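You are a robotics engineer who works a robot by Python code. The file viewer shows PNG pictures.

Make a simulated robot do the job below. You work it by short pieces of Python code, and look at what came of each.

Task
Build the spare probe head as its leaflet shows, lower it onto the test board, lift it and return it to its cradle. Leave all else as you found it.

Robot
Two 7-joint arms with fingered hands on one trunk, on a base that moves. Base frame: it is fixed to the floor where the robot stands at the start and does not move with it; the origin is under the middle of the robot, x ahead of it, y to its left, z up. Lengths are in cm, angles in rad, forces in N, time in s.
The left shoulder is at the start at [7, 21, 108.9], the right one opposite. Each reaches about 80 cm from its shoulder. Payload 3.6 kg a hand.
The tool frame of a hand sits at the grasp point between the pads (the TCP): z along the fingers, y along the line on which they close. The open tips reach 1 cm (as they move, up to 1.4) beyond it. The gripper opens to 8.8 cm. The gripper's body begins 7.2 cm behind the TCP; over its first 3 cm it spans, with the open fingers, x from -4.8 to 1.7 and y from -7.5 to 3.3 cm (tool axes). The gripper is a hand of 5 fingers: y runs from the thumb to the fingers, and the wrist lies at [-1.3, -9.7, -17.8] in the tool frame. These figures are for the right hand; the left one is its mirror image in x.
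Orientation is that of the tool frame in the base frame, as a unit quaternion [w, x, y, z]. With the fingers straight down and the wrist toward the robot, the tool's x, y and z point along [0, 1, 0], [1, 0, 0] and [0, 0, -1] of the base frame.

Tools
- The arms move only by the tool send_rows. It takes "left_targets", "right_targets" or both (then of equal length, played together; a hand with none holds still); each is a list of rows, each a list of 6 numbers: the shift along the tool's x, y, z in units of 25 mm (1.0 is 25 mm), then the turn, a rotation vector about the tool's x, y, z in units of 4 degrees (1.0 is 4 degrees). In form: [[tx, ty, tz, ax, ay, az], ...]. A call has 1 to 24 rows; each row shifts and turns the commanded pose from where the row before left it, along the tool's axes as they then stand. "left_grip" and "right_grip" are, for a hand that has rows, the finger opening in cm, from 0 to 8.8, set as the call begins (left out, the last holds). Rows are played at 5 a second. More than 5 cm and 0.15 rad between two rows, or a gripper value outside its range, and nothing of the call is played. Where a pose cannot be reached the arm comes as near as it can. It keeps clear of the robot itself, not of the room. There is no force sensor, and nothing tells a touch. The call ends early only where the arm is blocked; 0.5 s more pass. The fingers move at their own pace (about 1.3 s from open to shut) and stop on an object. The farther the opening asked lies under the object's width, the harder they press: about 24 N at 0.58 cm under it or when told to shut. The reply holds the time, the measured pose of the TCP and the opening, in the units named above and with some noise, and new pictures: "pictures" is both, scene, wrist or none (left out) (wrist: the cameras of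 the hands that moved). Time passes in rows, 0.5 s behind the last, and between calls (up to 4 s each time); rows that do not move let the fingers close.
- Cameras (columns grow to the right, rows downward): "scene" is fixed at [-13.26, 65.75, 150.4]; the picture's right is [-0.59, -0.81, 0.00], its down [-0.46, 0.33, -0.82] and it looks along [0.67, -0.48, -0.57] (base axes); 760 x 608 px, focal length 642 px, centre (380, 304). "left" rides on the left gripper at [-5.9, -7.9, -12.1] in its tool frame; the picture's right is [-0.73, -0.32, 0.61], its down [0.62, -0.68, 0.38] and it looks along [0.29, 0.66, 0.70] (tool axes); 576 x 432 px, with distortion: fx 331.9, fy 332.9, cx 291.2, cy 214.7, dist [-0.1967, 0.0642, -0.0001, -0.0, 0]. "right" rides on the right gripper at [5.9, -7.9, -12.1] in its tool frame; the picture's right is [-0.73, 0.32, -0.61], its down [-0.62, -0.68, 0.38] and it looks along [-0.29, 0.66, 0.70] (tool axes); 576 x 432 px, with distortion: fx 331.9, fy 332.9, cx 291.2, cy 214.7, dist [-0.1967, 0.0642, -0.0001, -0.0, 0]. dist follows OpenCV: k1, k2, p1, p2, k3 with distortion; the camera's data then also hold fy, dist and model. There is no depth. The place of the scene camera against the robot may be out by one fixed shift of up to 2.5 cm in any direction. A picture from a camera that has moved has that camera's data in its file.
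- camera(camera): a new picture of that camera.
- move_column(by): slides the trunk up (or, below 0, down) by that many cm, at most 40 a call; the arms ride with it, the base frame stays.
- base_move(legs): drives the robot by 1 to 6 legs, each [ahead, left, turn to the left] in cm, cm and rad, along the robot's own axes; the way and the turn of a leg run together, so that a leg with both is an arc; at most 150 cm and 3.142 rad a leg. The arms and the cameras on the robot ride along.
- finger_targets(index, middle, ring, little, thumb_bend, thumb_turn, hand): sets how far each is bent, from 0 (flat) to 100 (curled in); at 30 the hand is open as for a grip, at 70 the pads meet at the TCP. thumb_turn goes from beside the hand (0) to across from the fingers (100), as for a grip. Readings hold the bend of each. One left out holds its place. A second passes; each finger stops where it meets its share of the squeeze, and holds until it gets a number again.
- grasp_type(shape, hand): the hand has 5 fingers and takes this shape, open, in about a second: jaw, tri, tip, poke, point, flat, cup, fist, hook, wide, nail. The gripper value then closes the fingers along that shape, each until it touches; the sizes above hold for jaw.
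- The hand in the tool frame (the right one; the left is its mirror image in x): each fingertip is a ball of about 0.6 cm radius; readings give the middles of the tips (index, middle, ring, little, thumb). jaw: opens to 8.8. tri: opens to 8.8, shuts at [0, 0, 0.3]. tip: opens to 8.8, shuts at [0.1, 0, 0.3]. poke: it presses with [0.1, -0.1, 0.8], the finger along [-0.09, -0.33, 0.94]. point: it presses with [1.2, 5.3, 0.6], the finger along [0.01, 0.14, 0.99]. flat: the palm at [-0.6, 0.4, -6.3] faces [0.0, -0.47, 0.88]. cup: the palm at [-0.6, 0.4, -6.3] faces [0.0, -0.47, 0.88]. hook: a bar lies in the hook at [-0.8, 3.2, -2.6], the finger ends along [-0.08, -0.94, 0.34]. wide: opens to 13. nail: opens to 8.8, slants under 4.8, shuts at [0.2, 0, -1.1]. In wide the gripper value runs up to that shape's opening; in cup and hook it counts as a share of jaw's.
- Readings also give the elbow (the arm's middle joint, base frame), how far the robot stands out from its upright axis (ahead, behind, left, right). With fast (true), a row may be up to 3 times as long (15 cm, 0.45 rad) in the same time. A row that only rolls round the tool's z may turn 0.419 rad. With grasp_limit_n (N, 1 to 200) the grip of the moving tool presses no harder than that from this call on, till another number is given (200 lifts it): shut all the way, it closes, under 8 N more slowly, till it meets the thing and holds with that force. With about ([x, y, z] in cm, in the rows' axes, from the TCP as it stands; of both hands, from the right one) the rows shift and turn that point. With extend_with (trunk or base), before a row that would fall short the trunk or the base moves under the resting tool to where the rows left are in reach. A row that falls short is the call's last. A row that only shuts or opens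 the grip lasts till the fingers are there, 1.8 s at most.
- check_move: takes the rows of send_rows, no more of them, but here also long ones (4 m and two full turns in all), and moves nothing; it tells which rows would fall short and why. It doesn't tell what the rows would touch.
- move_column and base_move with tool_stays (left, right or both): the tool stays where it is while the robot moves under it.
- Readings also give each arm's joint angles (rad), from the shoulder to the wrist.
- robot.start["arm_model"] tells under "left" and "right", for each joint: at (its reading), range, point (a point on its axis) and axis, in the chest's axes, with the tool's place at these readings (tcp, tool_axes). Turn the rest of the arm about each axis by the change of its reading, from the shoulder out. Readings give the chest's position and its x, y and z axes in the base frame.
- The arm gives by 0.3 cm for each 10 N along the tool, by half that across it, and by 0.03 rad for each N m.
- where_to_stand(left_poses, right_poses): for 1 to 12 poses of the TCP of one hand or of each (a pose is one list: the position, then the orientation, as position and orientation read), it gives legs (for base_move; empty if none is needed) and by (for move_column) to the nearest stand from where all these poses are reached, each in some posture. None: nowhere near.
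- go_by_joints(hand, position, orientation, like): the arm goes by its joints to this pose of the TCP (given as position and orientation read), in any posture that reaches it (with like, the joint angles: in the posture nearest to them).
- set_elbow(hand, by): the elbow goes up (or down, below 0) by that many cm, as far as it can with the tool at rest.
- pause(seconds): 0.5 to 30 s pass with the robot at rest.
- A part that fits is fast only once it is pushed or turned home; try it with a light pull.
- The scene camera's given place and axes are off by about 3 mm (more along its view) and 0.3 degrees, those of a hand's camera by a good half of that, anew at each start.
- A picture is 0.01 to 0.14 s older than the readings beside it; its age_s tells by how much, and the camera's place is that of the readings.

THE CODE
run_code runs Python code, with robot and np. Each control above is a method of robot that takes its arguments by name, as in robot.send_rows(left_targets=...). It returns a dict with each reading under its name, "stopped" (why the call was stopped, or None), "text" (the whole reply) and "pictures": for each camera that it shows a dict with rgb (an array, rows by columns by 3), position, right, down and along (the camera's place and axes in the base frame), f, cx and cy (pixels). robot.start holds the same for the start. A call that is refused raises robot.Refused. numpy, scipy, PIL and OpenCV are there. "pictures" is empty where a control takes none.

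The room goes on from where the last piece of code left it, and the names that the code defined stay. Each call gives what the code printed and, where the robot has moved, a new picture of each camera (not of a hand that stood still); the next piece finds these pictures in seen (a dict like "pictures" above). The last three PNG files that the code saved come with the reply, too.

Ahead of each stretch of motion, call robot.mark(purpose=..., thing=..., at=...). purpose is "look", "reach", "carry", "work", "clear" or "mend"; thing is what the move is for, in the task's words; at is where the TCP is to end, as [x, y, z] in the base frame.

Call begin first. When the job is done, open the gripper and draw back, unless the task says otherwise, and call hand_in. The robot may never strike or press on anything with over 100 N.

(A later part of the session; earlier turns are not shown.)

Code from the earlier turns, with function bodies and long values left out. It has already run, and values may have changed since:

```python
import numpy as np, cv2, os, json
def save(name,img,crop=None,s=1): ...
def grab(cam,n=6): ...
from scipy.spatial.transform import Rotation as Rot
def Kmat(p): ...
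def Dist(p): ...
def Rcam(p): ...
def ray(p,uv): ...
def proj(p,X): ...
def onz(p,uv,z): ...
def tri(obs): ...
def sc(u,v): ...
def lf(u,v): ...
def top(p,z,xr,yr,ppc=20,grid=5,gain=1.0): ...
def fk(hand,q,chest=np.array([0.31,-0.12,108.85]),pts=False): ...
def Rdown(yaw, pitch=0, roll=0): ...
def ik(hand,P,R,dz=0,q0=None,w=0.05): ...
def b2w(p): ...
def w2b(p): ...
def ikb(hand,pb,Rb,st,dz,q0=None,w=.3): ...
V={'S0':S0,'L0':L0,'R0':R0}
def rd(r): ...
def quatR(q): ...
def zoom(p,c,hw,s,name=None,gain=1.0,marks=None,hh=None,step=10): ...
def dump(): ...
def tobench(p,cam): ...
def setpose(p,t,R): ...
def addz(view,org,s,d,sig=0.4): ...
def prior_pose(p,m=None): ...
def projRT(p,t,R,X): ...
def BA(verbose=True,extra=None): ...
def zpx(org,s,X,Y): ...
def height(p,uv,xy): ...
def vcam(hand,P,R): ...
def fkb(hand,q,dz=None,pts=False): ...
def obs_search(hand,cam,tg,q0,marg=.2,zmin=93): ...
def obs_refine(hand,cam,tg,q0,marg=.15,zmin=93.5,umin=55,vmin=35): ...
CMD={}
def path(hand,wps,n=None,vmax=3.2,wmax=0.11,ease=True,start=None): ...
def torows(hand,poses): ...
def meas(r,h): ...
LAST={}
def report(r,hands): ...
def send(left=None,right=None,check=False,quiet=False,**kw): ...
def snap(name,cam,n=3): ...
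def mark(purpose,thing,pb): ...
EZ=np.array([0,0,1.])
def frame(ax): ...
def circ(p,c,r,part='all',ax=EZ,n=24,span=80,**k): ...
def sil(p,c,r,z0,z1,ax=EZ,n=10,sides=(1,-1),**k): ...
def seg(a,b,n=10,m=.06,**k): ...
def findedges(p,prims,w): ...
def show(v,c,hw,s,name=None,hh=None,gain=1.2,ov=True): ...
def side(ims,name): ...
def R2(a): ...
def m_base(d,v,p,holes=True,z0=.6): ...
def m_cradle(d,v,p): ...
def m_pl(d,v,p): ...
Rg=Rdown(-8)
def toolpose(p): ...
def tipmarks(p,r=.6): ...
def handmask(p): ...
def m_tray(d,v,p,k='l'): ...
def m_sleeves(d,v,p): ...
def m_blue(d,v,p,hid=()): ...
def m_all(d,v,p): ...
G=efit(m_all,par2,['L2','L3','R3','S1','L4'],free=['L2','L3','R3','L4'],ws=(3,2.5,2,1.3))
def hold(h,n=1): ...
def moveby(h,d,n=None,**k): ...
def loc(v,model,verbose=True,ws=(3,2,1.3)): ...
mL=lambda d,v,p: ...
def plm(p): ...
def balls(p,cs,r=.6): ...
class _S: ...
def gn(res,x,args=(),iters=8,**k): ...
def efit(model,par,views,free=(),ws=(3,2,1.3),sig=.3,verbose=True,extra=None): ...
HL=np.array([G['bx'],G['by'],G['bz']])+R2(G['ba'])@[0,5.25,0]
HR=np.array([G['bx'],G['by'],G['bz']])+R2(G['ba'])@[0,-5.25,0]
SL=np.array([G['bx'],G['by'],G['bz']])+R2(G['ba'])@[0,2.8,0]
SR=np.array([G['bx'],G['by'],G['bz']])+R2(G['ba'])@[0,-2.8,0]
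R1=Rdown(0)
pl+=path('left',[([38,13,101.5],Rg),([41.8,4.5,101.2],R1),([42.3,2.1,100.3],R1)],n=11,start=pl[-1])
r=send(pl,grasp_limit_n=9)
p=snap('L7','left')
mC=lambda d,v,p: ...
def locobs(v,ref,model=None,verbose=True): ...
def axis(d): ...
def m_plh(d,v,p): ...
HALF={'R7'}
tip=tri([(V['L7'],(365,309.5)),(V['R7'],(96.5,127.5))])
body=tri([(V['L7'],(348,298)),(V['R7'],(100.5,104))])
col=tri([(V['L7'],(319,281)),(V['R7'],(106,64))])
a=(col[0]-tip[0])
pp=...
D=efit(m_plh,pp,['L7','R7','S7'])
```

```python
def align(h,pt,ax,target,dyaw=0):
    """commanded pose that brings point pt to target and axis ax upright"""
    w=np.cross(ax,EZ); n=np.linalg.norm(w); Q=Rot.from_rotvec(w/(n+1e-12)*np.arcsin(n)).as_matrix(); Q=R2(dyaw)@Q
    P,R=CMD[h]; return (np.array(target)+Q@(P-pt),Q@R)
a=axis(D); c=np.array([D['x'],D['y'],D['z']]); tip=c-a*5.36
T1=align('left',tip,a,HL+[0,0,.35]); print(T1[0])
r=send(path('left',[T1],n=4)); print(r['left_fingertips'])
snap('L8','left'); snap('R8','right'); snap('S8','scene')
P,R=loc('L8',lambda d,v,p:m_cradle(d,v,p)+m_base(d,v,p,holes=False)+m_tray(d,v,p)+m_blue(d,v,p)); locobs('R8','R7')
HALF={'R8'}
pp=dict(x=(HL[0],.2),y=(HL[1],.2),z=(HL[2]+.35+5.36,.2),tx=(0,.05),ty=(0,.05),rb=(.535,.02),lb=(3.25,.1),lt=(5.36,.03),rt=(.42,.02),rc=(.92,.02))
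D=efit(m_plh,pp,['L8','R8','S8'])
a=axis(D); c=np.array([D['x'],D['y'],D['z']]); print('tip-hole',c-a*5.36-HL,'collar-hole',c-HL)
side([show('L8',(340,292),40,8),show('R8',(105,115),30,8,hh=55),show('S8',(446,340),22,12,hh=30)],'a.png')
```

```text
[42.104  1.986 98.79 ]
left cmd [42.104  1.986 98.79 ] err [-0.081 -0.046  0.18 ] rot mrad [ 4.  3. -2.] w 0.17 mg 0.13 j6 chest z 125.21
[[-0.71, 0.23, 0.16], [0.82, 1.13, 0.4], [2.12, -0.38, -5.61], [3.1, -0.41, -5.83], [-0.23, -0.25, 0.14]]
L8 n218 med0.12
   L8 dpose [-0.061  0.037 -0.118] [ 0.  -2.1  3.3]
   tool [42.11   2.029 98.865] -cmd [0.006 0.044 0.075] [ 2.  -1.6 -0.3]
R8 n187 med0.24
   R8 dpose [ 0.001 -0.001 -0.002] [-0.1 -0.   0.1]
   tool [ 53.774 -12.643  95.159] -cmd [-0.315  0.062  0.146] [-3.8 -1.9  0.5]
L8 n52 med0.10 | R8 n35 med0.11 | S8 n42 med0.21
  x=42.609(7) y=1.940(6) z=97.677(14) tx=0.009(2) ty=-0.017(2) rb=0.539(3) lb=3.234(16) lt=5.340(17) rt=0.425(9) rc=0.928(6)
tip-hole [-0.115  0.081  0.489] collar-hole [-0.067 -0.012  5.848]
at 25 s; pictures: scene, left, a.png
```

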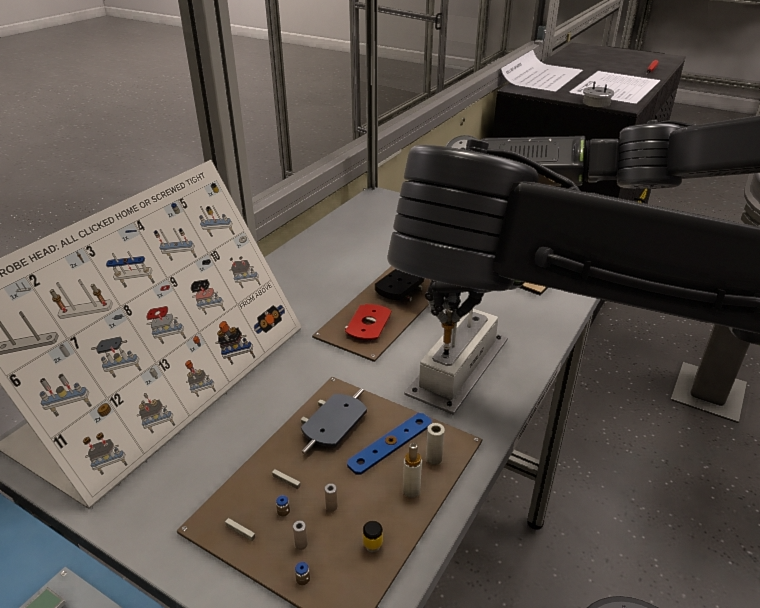

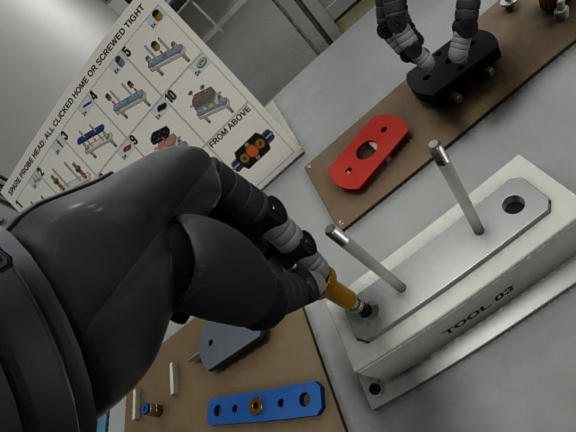

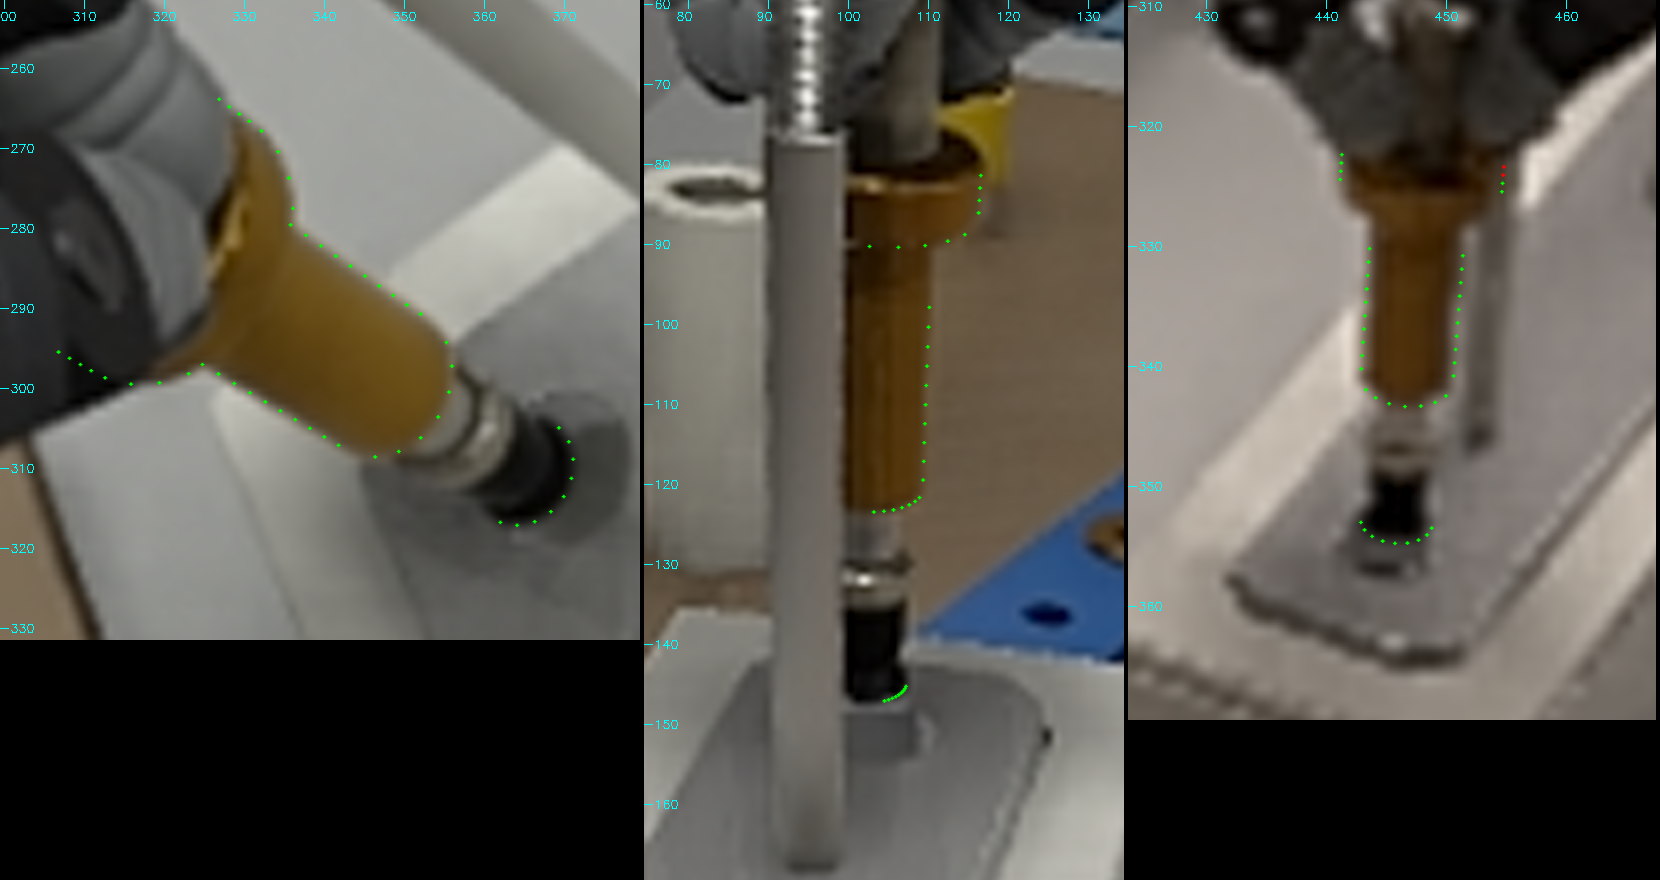

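```python
T1=align('left',c-a*5.36,a,HL+[0,0,.2])
pl=path('left',[T1],n=2); pl+=path('left',[T1[0]-[0,0,3.6]],n=7,start=T1)
r=send(pl); print(r['left_fingertips'])
snap('L9','left'); snap('R9','right'); snap('S9','scene')
side([zoom(V['L9'],(330,280),55,6,gain=1.2),zoom(V['R9'],(105,100),70,4,hh=100,gain=1.3),zoom(V['S9'],(446,340),30,10,hh=40,gain=1.2)],'a.png')
```

```text
left cmd [42.16   2.016 94.896] err [-0.044 -0.007  0.134] rot mrad [-3.  1. -0.] w 0.17 mg 0.15 j6 chest z 124.88
[[-0.71, 0.23, 0.16], [0.82, 1.13, 0.4], [2.12, -0.38, -5.61], [3.1, -0.41, -5.83], [-0.23, -0.25, 0.14]]
at 27 s; pictures: scene, left, a.png
```

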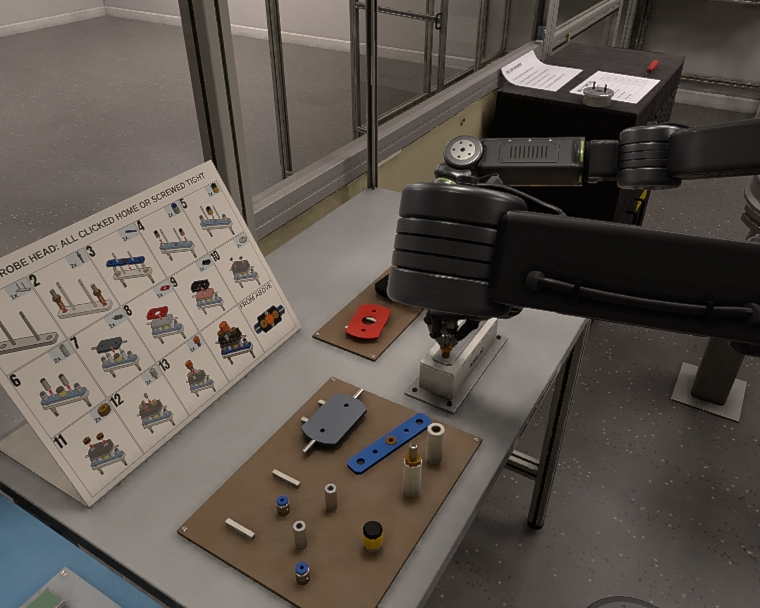

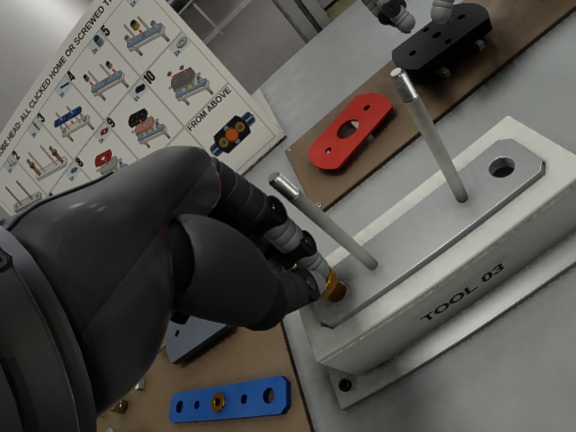

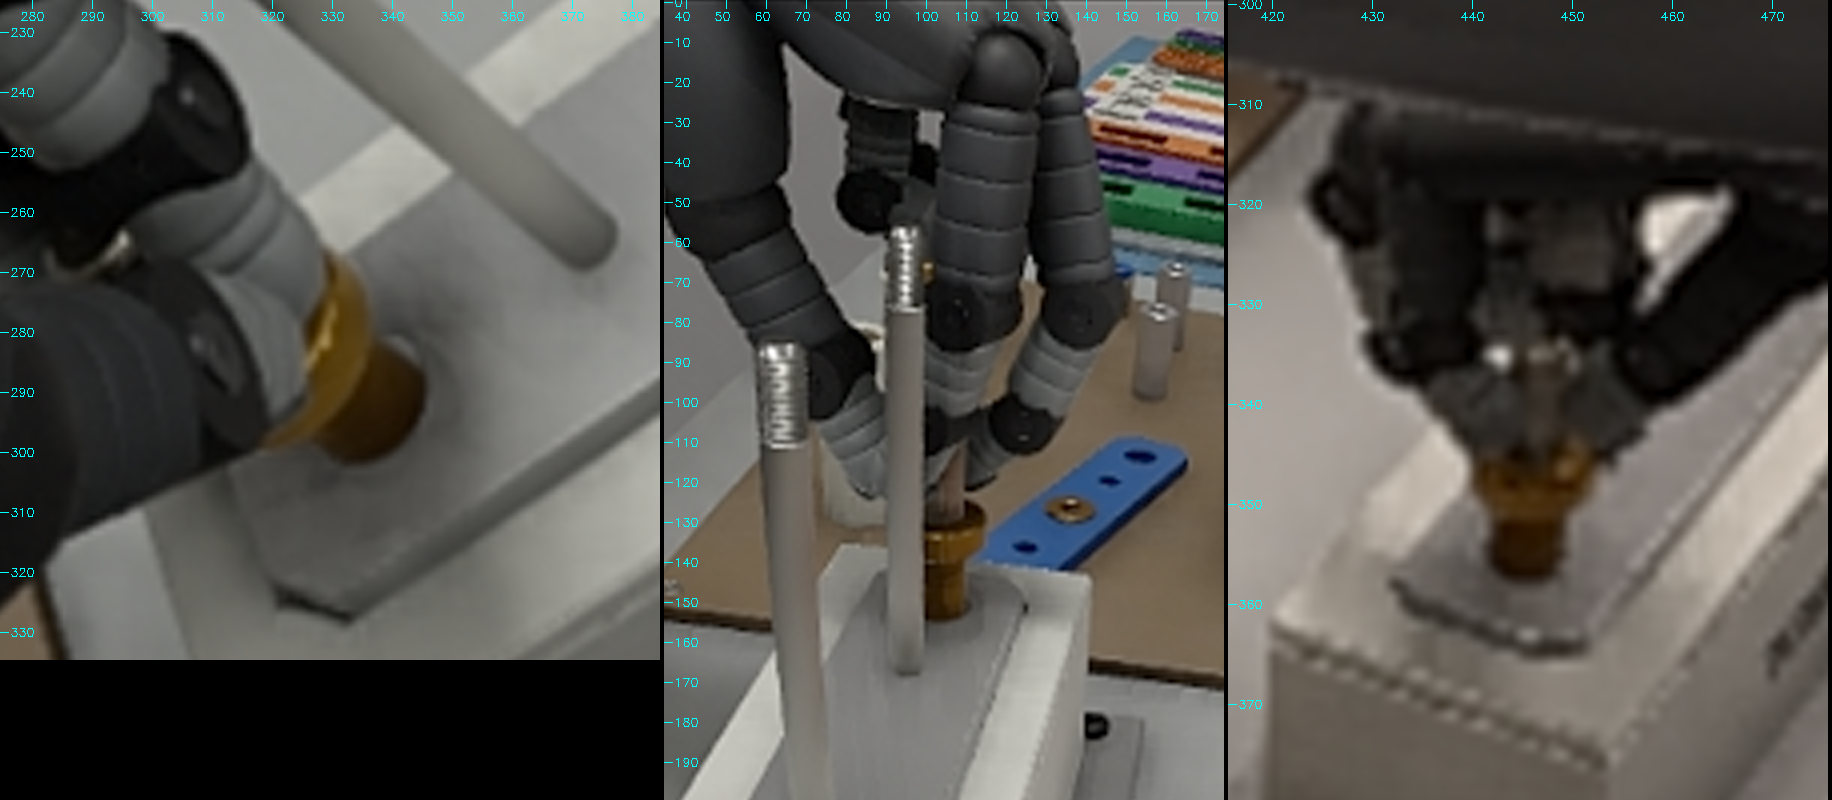

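```python
mark('work','press the first plunger home',CMD['left'][0]-[0,0,1.9])
r=send(moveby('left',[0,0,-1.9],n=5),grasp_limit_n=16); print(r['left_fingertips'])
snap('L10','left'); snap('R10','right'); snap('S10','scene')
mC2=lambda d,v,p:m_cradle(d,v,p)+m_base(d,v,p,holes=False)
P,R=loc('L10',lambda d,v,p:mC2(d,v,p)+m_blue(d,v,p)); locobs('R10','R8',mC2)
def ring(p,c,r,col=(0,255,0),n=24): return (proj(p,circ(p,np.array(c,float),r,n=n)['P']),col)
side([zoom(V['L10'],(325,280),40,8,gain=1.2,marks=[ring(V['L10'],HL,.92)]),zoom(V['R10'],(105,135),30,10,hh=35,gain=1.3,marks=[ring(V['R10'],HL,.92)]),zoom(V['S10'],(446,350),20,14,gain=1.2,marks=[ring(V['S10'],HL,.92)])],'a.png')
```

```text
left cmd [42.16   2.016 92.996] err [-0.21  -0.198  0.274] rot mrad [-3. -2. -5.] w 0.11 mg 0.17 j6 chest z 124.99
[[-0.65, 0.12, 0.23], [0.79, 0.32, 0.08], [2.12, -0.38, -5.61], [3.1, -0.41, -5.83], [-0.06, 0.06, -0.01]]
L10 n162 med0.12
   L10 dpose [-0.014  0.109  0.035] [-0.1  0.7 -0.8]
   tool [41.99   1.959 93.208] -cmd [-0.171 -0.057  0.212] [-4.4 -1.1 -6.1]
R10 n95 med0.20
   R10 dpose [-0.134  0.008  0.072] [-0.8 -2.8  3. ]
   tool [ 53.641 -12.628  95.237] -cmd [-0.448  0.077  0.224] [-4.6 -4.7  3.5]
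at 29 s; pictures: scene, left, a.png
```

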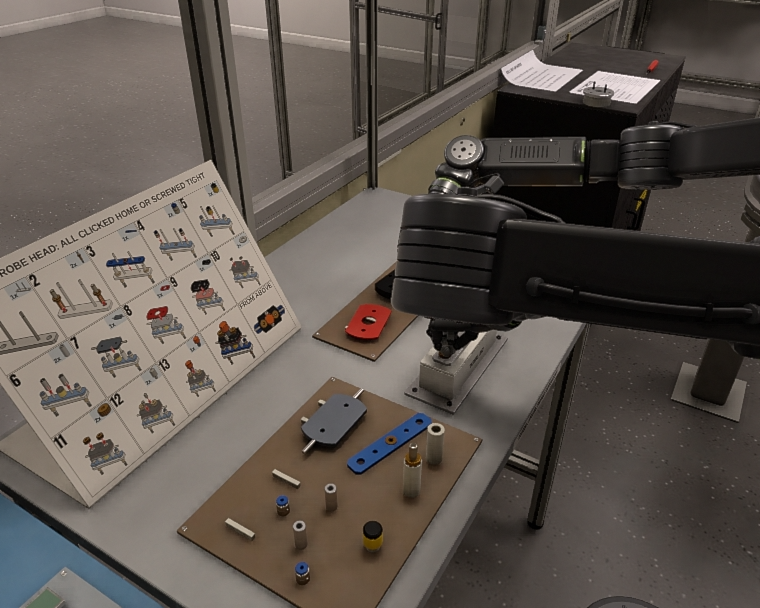

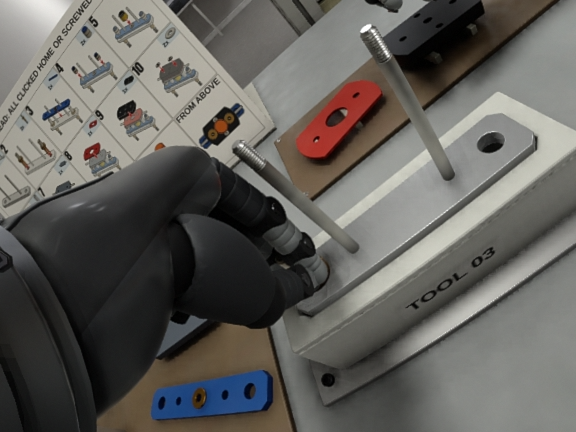

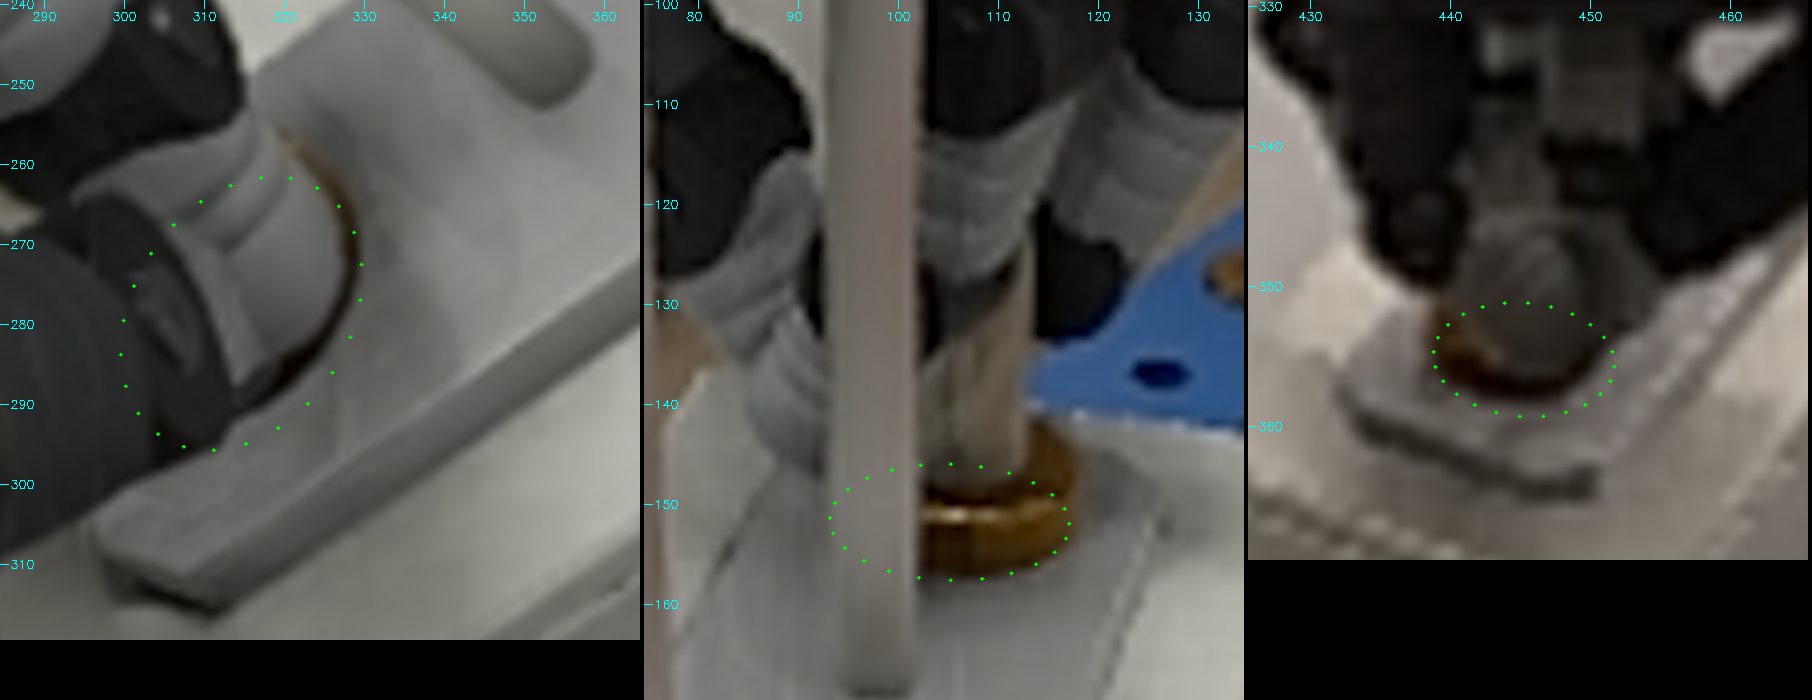

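```python
mark('mend','free the fingers from the first plunger',CMD['left'][0]+[0,0,2.6])
r=robot.finger_targets(thumb_bend=60,hand='left'); LAST.update(rd(r)); print(r['left_fingertips'],r['left_bend']); report(r,['left'])
r=send(moveby('left',[-0.1,0,2.6],n=4)); print(r['left_fingertips'])
snap('L11','left'); snap('R11','right'); snap('S11','scene')
P,R=loc('L11',lambda d,v,p:m_cradle(d,v,p)+m_tray(d,v,p)+m_blue(d,v,p)); locobs('R11','R8',lambda d,v,p:m_cradle(d,v,p)+m_tray(d,v,p))
side([zoom(V['L11'],(335,280),40,8,gain=1.2,marks=[ring(V['L11'],HL,.92)]),zoom(V['R11'],(105,135),30,10,hh=35,gain=1.3,marks=[ring(V['R11'],HL,.92)]),zoom(V['S11'],(446,350),20,14,gain=1.2,marks=[ring(V['S11'],HL,.92)])],'a.png')
```

```text
[[-0.6, 0.03, 0.09], [0.79, 0.32, 0.08], [2.12, -0.38, -5.61], [3.1, -0.41, -5.83], [0.2, -1.8, 0.15]] [72.0, 72.0, 100.0, 100.0, 60.0, 100.0]
left cmd [42.16   2.016 92.996] err [-0.251  0.068  0.164] rot mrad [-3. -2. -5.] w 0.48 mg 0.17 j6 chest z 124.97
left cmd [42.06   2.016 95.596] err [-0.05   0.026 -0.236] rot mrad [-2.  1. -2.] w 0.75 mg 0.15 j6 chest z 124.9
[[-0.69, 0.27, 0.22], [0.87, 0.34, 0.1], [2.12, -0.38, -5.61], [3.1, -0.41, -5.83], [0.2, -1.8, 0.15]]
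L11 n136 med0.12
   L11 dpose [ 0.027 -0.052 -0.114] [-2.4  0.  -0.1]
   tool [42.037  2.11  95.419] -cmd [-0.023  0.093 -0.177] [-3.8  0.3 -3.1]
R11 n84 med0.14
   R11 dpose [ 0.028 -0.015  0.022] [ 0.4  0.9 -0.2]
   tool [ 53.794 -12.654  95.181] -cmd [-0.296  0.052  0.168] [-3.3 -1.   0.4]
at 31 s; pictures: scene, left, a.png
```

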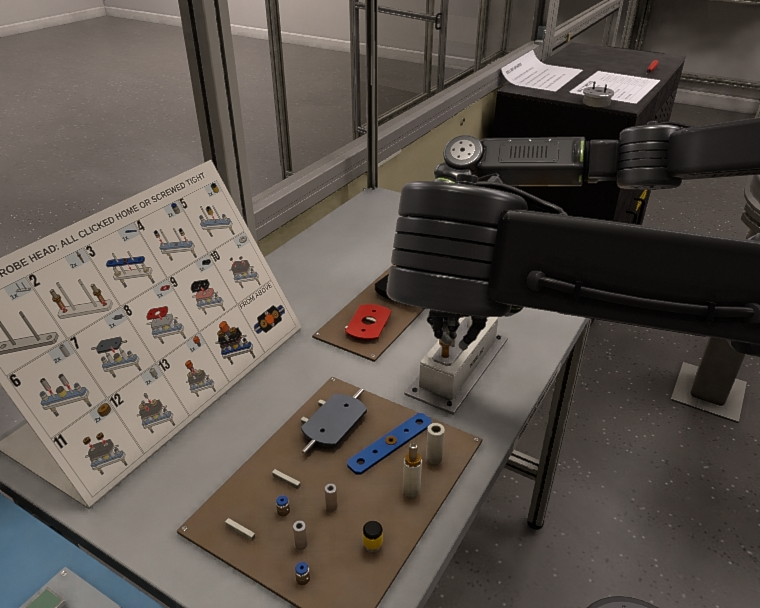

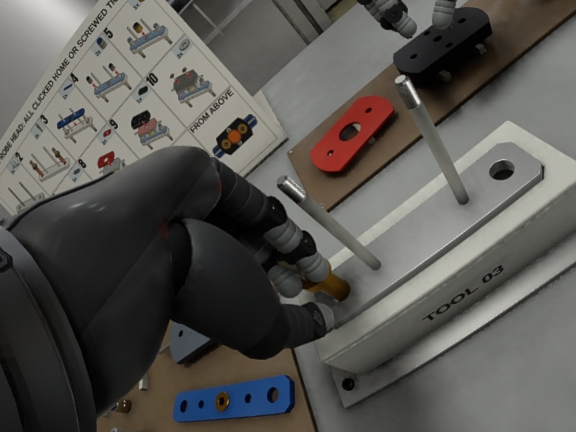

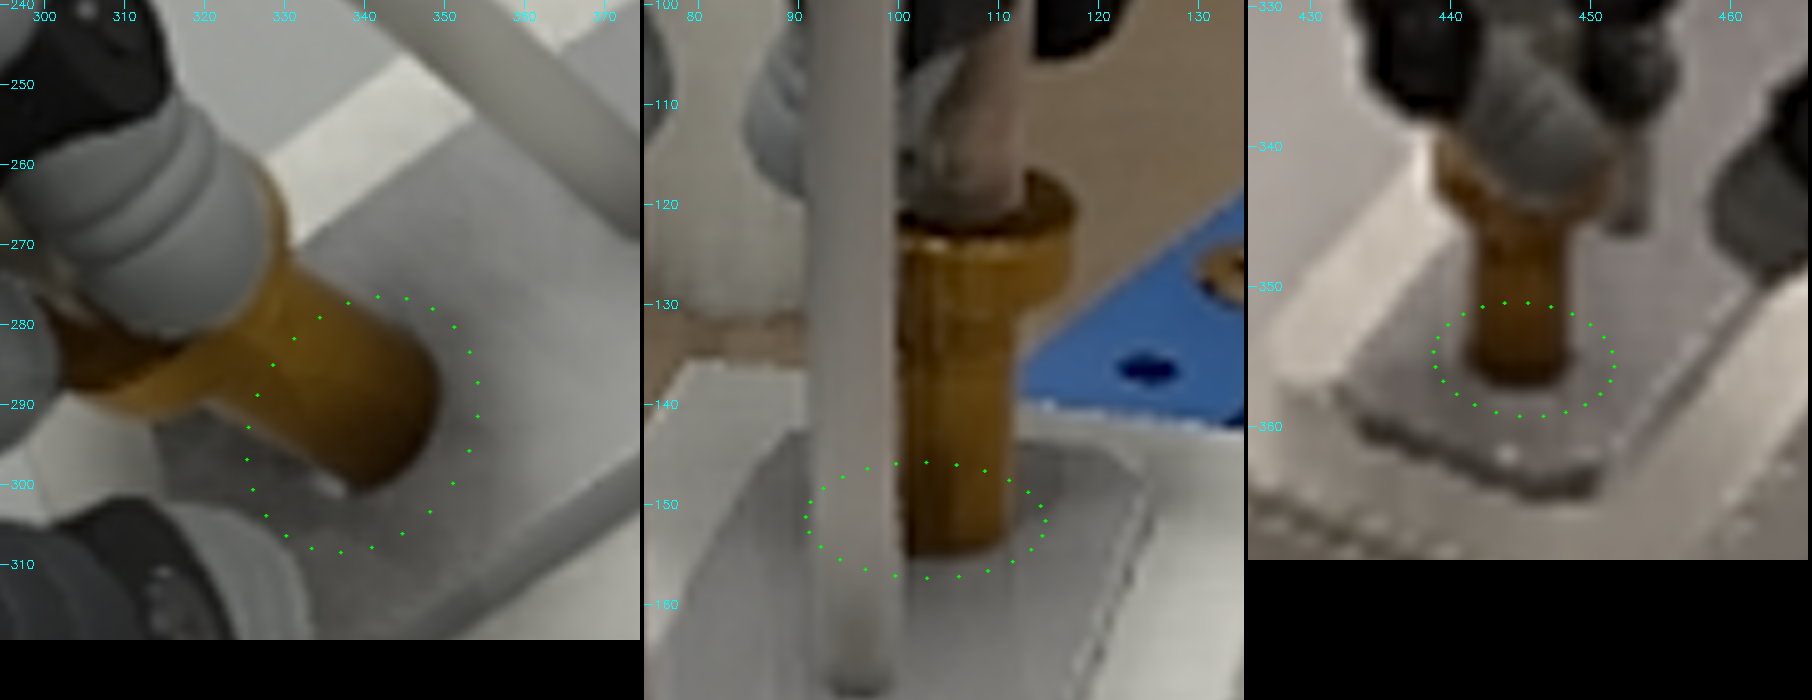

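```python
mark('work','press the first plunger home',[41.87,1.98,92.3])
r=send(path('left',[np.array([41.87,1.96,94.2]),np.array([41.87,1.96,92.3])],n=7)); print(r['left_fingertips'],r['left_bend'])
snap('L12','left'); snap('R12','right'); snap('S12','scene')
P,R=loc('L12',lambda d,v,p:m_cradle(d,v,p)+m_tray(d,v,p)+m_blue(d,v,p)); locobs('R12','R8',lambda d,v,p:m_cradle(d,v,p)+m_tray(d,v,p))
side([zoom(V['L12'],(325,275),40,8,gain=1.2,marks=[ring(V['L12'],HL,.92)]),zoom(V['R12'],(105,135),30,10,hh=35,gain=1.3,marks=[ring(V['R12'],HL,.92)]),zoom(V['S12'],(446,350),20,14,gain=1.2,marks=[ring(V['S12'],HL,.92)])],'a.png')
```

```text
left cmd [41.87  1.96 92.3 ] err [0.021 0.002 0.84 ] rot mrad [ -6. -11.  -0.] w 0.56 mg 0.16 j6 chest z 124.86
[[-0.69, -0.05, 0.08], [0.87, 0.34, 0.1], [2.12, -0.38, -5.61], [3.1, -0.41, -5.83], [0.2, -1.8, 0.15]] [72.0, 72.0, 100.0, 100.0, 60.0, 100.0]
L12 n133 med0.10
   L12 dpose [0.083 0.208 0.111] [-0.7 -0.6 -1.5]
   tool [41.943  2.003 93.064] -cmd [0.073 0.043 0.764] [ -6.8 -13.1  -2. ]
R12 n81 med0.21
   R12 dpose [-0.09  -0.029  0.072] [0.9 1.3 0. ]
   tool [ 53.669 -12.662  95.234] -cmd [-0.42   0.043  0.22 ] [-2.9 -0.6  0.6]
at 33 s; pictures: scene, left, a.png
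```

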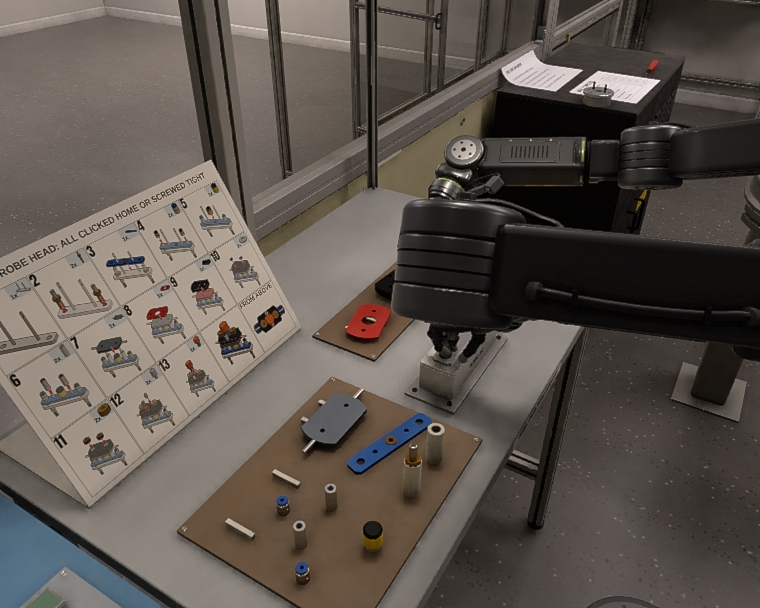

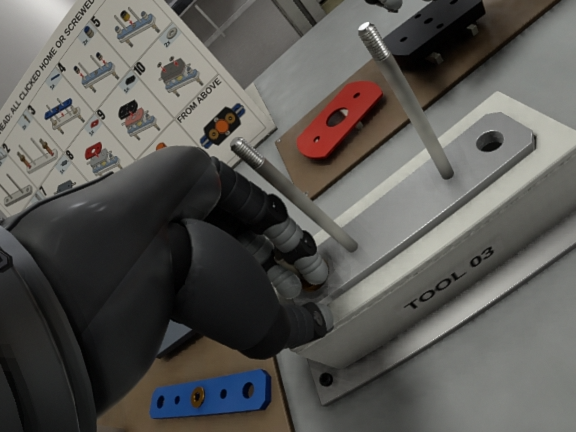

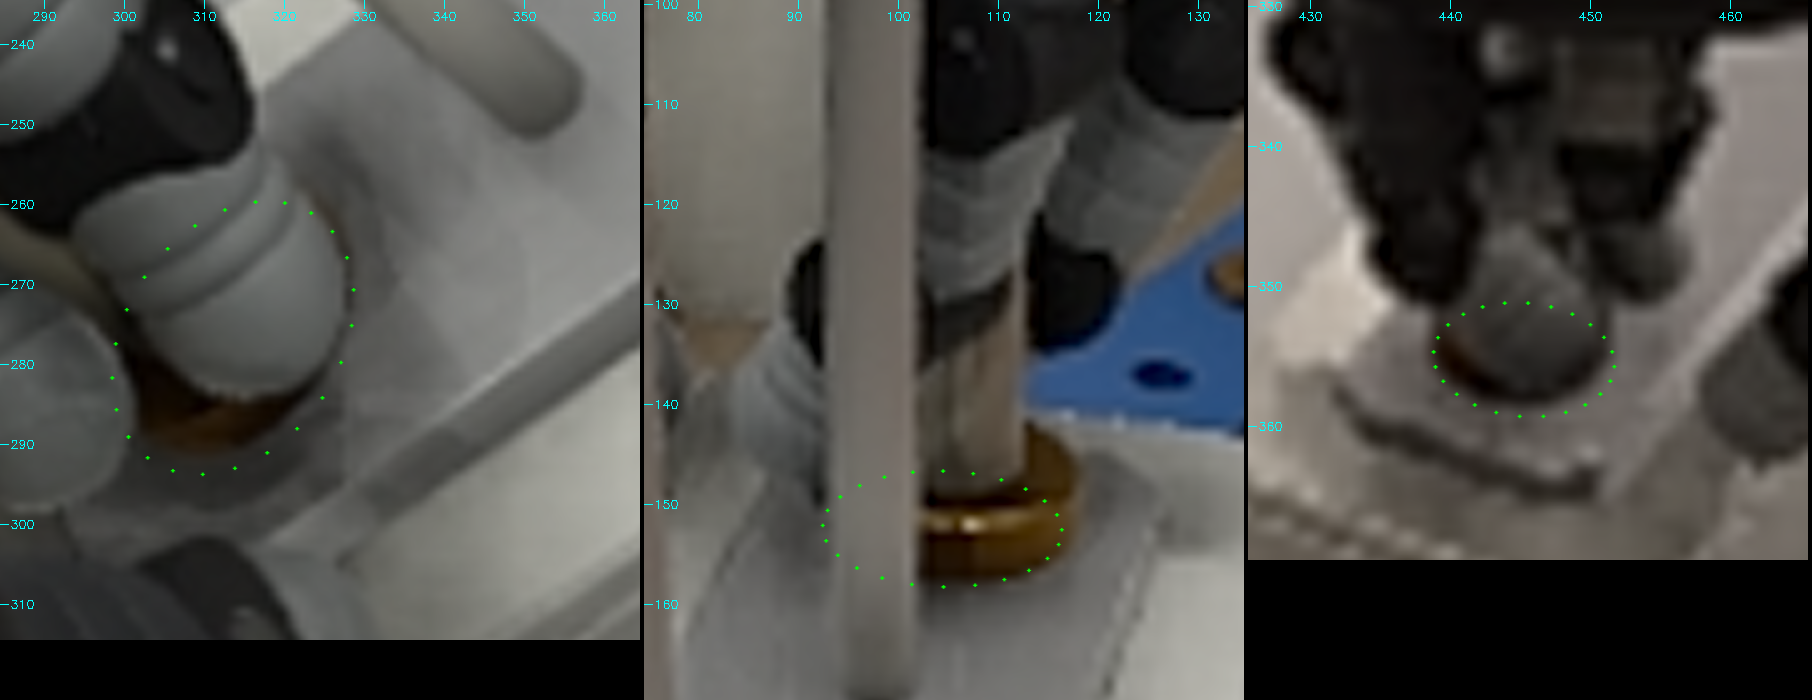

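```python
mark('work','light pull on the first plunger',[41.87,1.96,93.75])
r=send(path('left',[np.array([41.9,1.96,93.75])],n=4)); print(r['left_fingertips'],r['left_bend'])
snap('L13','left'); snap('R13','right'); snap('S13','scene')
P,R=loc('L13',lambda d,v,p:m_cradle(d,v,p)+m_tray(d,v,p)+m_blue(d,v,p)); locobs('R13','R8',lambda d,v,p:m_cradle(d,v,p)+m_tray(d,v,p))
side([zoom(V['L13'],(325,285),45,7,gain=1.2,marks=[ring(V['L13'],HL,.92)]),zoom(V['R13'],(105,135),30,10,hh=35,gain=1.3,marks=[ring(V['R13'],HL,.92)]),zoom(V['S13'],(446,350),20,14,gain=1.2,marks=[ring(V['S13'],HL,.92)])],'a.png')
```

```text
left cmd [41.9   1.96 93.75] err [ 0.11   0.028 -0.06 ] rot mrad [-3.  2. -5.] w 0.65 mg 0.16 j6 chest z 125.18
[[-0.75, 0.01, 0.26], [0.87, 0.34, 0.1], [2.12, -0.38, -5.61], [3.1, -0.41, -5.83], [0.2, -1.8, 0.15]] [72.0, 71.0, 100.0, 100.0, 60.0, 100.0]
L13 n137 med0.11
   L13 dpose [ 0.099 -0.059  0.039] [-1.6 -1.5 -0.4]
   tool [41.996  2.044 93.679] -cmd [ 0.096  0.084 -0.071] [-4.2 -1.8 -3.7]
R13 n85 med0.15
   R13 dpose [ 0.014 -0.029  0.026] [ 0.5  0.7 -0.1]
   tool [ 53.781 -12.667  95.187] -cmd [-0.309  0.039  0.174] [-3.2 -1.1  0.4]
at 35 s; pictures: scene, left, a.png
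```

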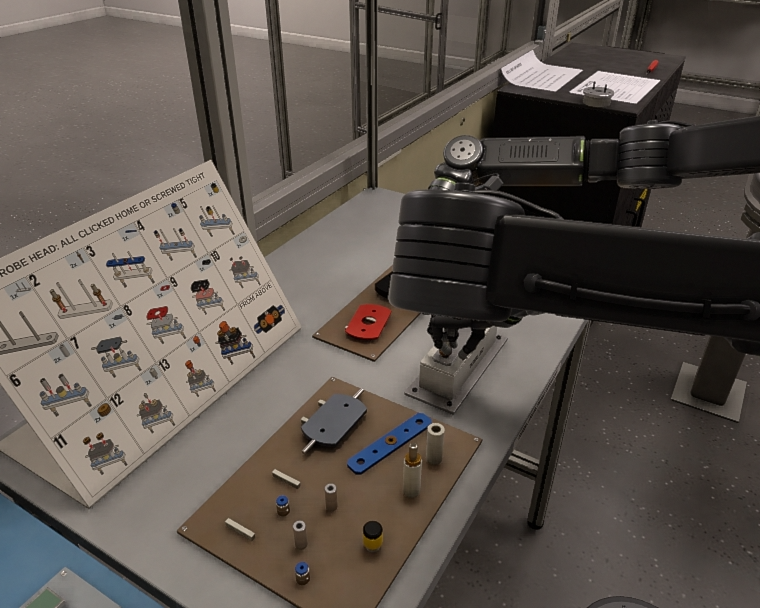

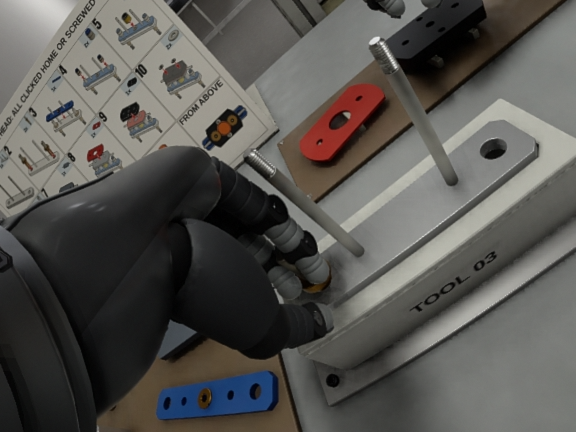

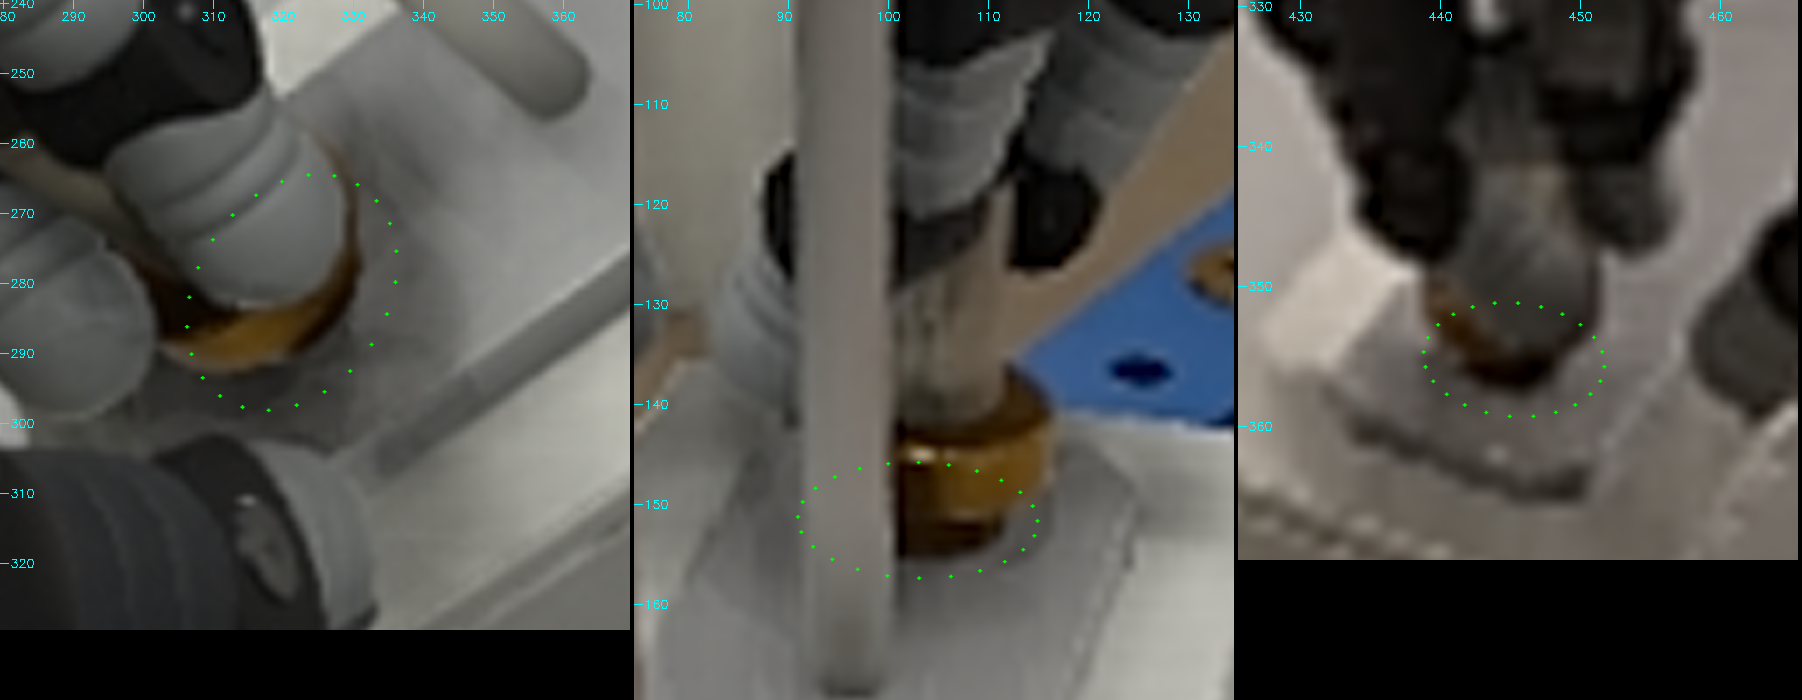

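```python
mark('mend','seat the first plunger and free the fingers',[41.9,1.96,92.95])
r=send(path('left',[np.array([41.85,1.96,92.95])],n=3))
r=robot.finger_targets(index=55,hand='left'); LAST.update(rd(r)); print(r['left_fingertips'],r['left_bend']); report(r,['left'])
r=robot.finger_targets(middle=55,hand='left'); LAST.update(rd(r)); print(r['left_fingertips'],r['left_bend']); report(r,['left'])
snap('L14','left'); snap('R14','right'); snap('S14','scene')
P,R=loc('L14',lambda d,v,p:m_cradle(d,v,p)+m_tray(d,v,p)+m_blue(d,v,p)); locobs('R14','R8',lambda d,v,p:m_cradle(d,v,p)+m_tray(d,v,p))
side([zoom(V['L14'],(305,275),45,7,gain=1.2,marks=[ring(V['L14'],HL,.92)]),zoom(V['R14'],(105,135),30,10,hh=35,gain=1.3,marks=[ring(V['R14'],HL,.92)]),zoom(V['S14'],(446,350),20,14,gain=1.2,marks=[ring(V['S14'],HL,.92)])],'a.png')
```

```text
left cmd [41.85  1.96 92.95] err [ 0.036 -0.061  0.04 ] rot mrad [-3. -2. -5.] w 0.53 mg 0.16 j6 chest z 125.19
[[-0.92, 1.1, 0.22], [0.92, 0.34, 0.23], [2.12, -0.38, -5.61], [3.1, -0.41, -5.83], [0.2, -1.8, 0.15]] [66.0, 71.0, 100.0, 100.0, 60.0, 100.0]
left cmd [41.85  1.96 92.95] err [-0.143  0.003  0.26 ] rot mrad [-3. -2. -5.] w 1.6 mg 0.16 j6 chest z 125.18
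[[-1.02, 2.14, 0.38], [1.21, 2.31, 0.41], [2.12, -0.38, -5.61], [3.1, -0.41, -5.83], [0.2, -1.8, 0.15]] [55.0, 54.0, 100.0, 100.0, 60.0, 100.0]
left cmd [41.85  1.96 92.95] err [ 0.066 -0.041 -0.02 ] rot mrad [-0. -3. -4.] w 2.57 mg 0.16 j6 chest z 125.11
L14 n132 med0.13
   L14 dpose [0.001 0.049 0.249] [-0.  -1.9 -0.4]
   tool [41.894  1.966 93.043] -cmd [0.044 0.006 0.093] [-3.8 -2.  -3.3]
R14 n81 med0.17
   R14 dpose [-0.022 -0.057  0.038] [ 0.6  0.5 -0.4]
   tool [ 53.751 -12.696  95.2  ] -cmd [-0.339  0.01   0.187] [-3.2 -1.4  0.1]
at 39 s; pictures: scene, left, a.png
```

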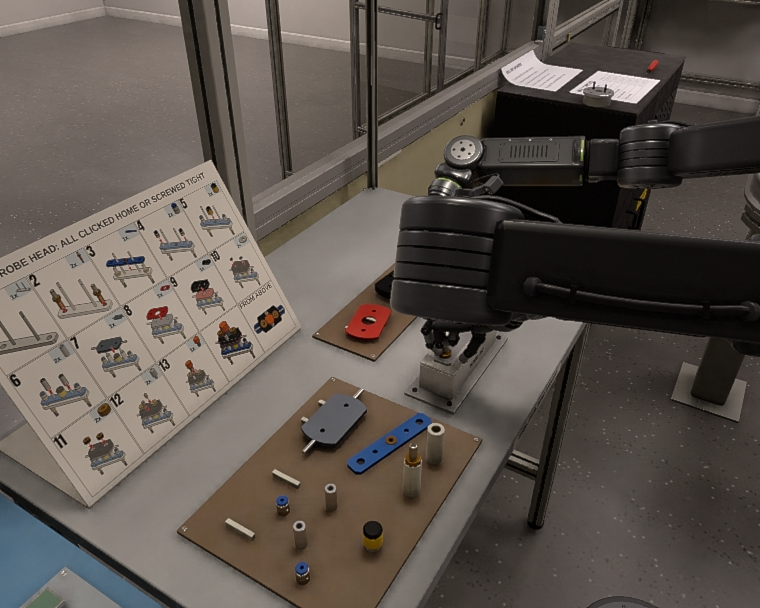

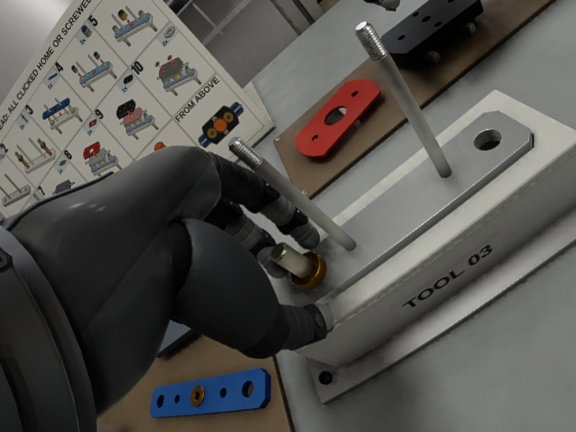

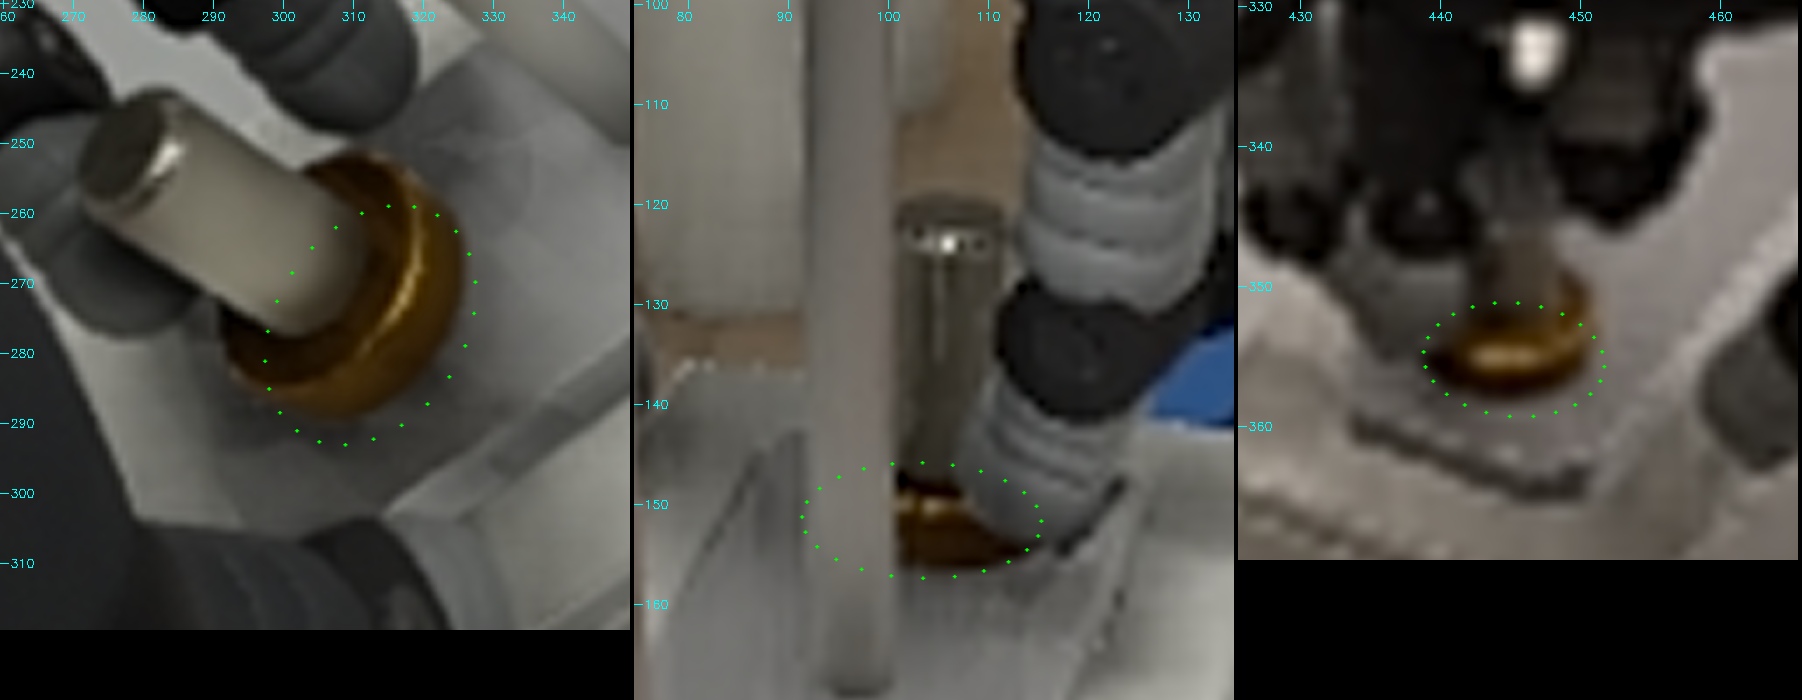

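```python
def m_baseR(d,v,p,holes=(-1,),z0=.6,z1=None):
    c=np.array([d['bx'],d['by'],d['bz']]); R=Rot.from_euler('ZYX',[d['ba'],d.get('bp',0),d.get('br',0)]).as_matrix(); o=[]; ax=R[:,2]
    for s in holes: o.append(circ(p,c+R@[0,s*5.25,0],.605,ax=ax,n=20))
    for s in (1,-1):
        o.append(sil(p,c+R@[0,s*2.8,0],.292,z0,6.45,ax=ax,n=14,nomask=1))
        o.append(sil(p,c+R@[0,s*2.8,0],d.get('rth',.29),6.75,7.7,ax=ax,n=5,nomask=1,wt=.6))
        o.append(circ(p,c+R@[0,s*2.8,7.92],.22,'back',ax=ax,n=5,span=40,nomask=1,wt=.5))
    return o
def m_pls(d,v,p):
    c=np.array([d['x'],d['y'],d['z']]); a=axis(d); k=dict(nomask=1); o=[]
    if p['cam']=='left':
        o+=[sil(p,c,d['r'],.7,1.85,ax=a,n=8,**k),circ(p,c+a*d['h'],d['r']-.06,'back',ax=a,n=8,span=60,**k),circ(p,c-a*d['t'],d['rc'],'front',ax=a,n=14,span=80,**k),sil(p,c,d['rc'],-.45,-.05,ax=a,n=3,**k),circ(p,c,d['rc']-.03,(100,130),ax=a,n=4,**k)]
    elif p['cam']=='right':
        o+=[sil(p,c,d['r'],1.2,1.85,ax=a,n=6,sides=(1,),**k),circ(p,c+a*d['h'],d['r']-.06,'back',ax=a,n=8,span=50,**k),circ(p,c-a*d['t'],d['rc'],(-10,40),ax=a,n=8,**k)]
    return o
pb=dict(bx=(G['bx'],.1),by=(G['by'],.1),bz=(G['bz'],.03),ba=(G['ba'],.02),bp=(0,.01),br=(0,.005))
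B=efit(lambda d,v,p:m_baseR(d,v,p),pb,['L14','R14'])
pp=dict(x=(HL[0]+.1,.2),y=(HL[1],.2),z=(HL[2]+.55,.2),tx=(0,.05),ty=(0,.05),r=(.49,.03),h=(2,.1),t=(.5,.05),rc=(.92,.03))
D=efit(m_pls,pp,['L14','R14'])
side([show('L14',(300,268),35,10),show('R14',(105,138),30,10,hh=35)],'a.png')
B0=efit(lambda d,v,p:m_baseR(d,v,p),pb,['L8','R8'])
```

```text
L14 n99 med0.20 | R14 n103 med0.16
  bx=42.802(4) by=-3.324(3) bz=91.818(5) ba=0.009(1) bp=-0.001(1) br=-0.000(1)
L14 n48 med0.14 | R14 n22 med0.16
  x=42.819(11) y=1.902(8) z=92.493(27) tx=0.003(10) ty=0.025(7) r=0.496(4) h=1.973(29) t=0.590(28) rc=0.897(8)
L8 n105 med0.10 | R8 n104 med0.20
  bx=42.736(4) by=-3.290(3) bz=91.832(5) ba=0.009(1) bp=-0.002(1) br=0.002(1)
at 39 s; pictures: a.png
```

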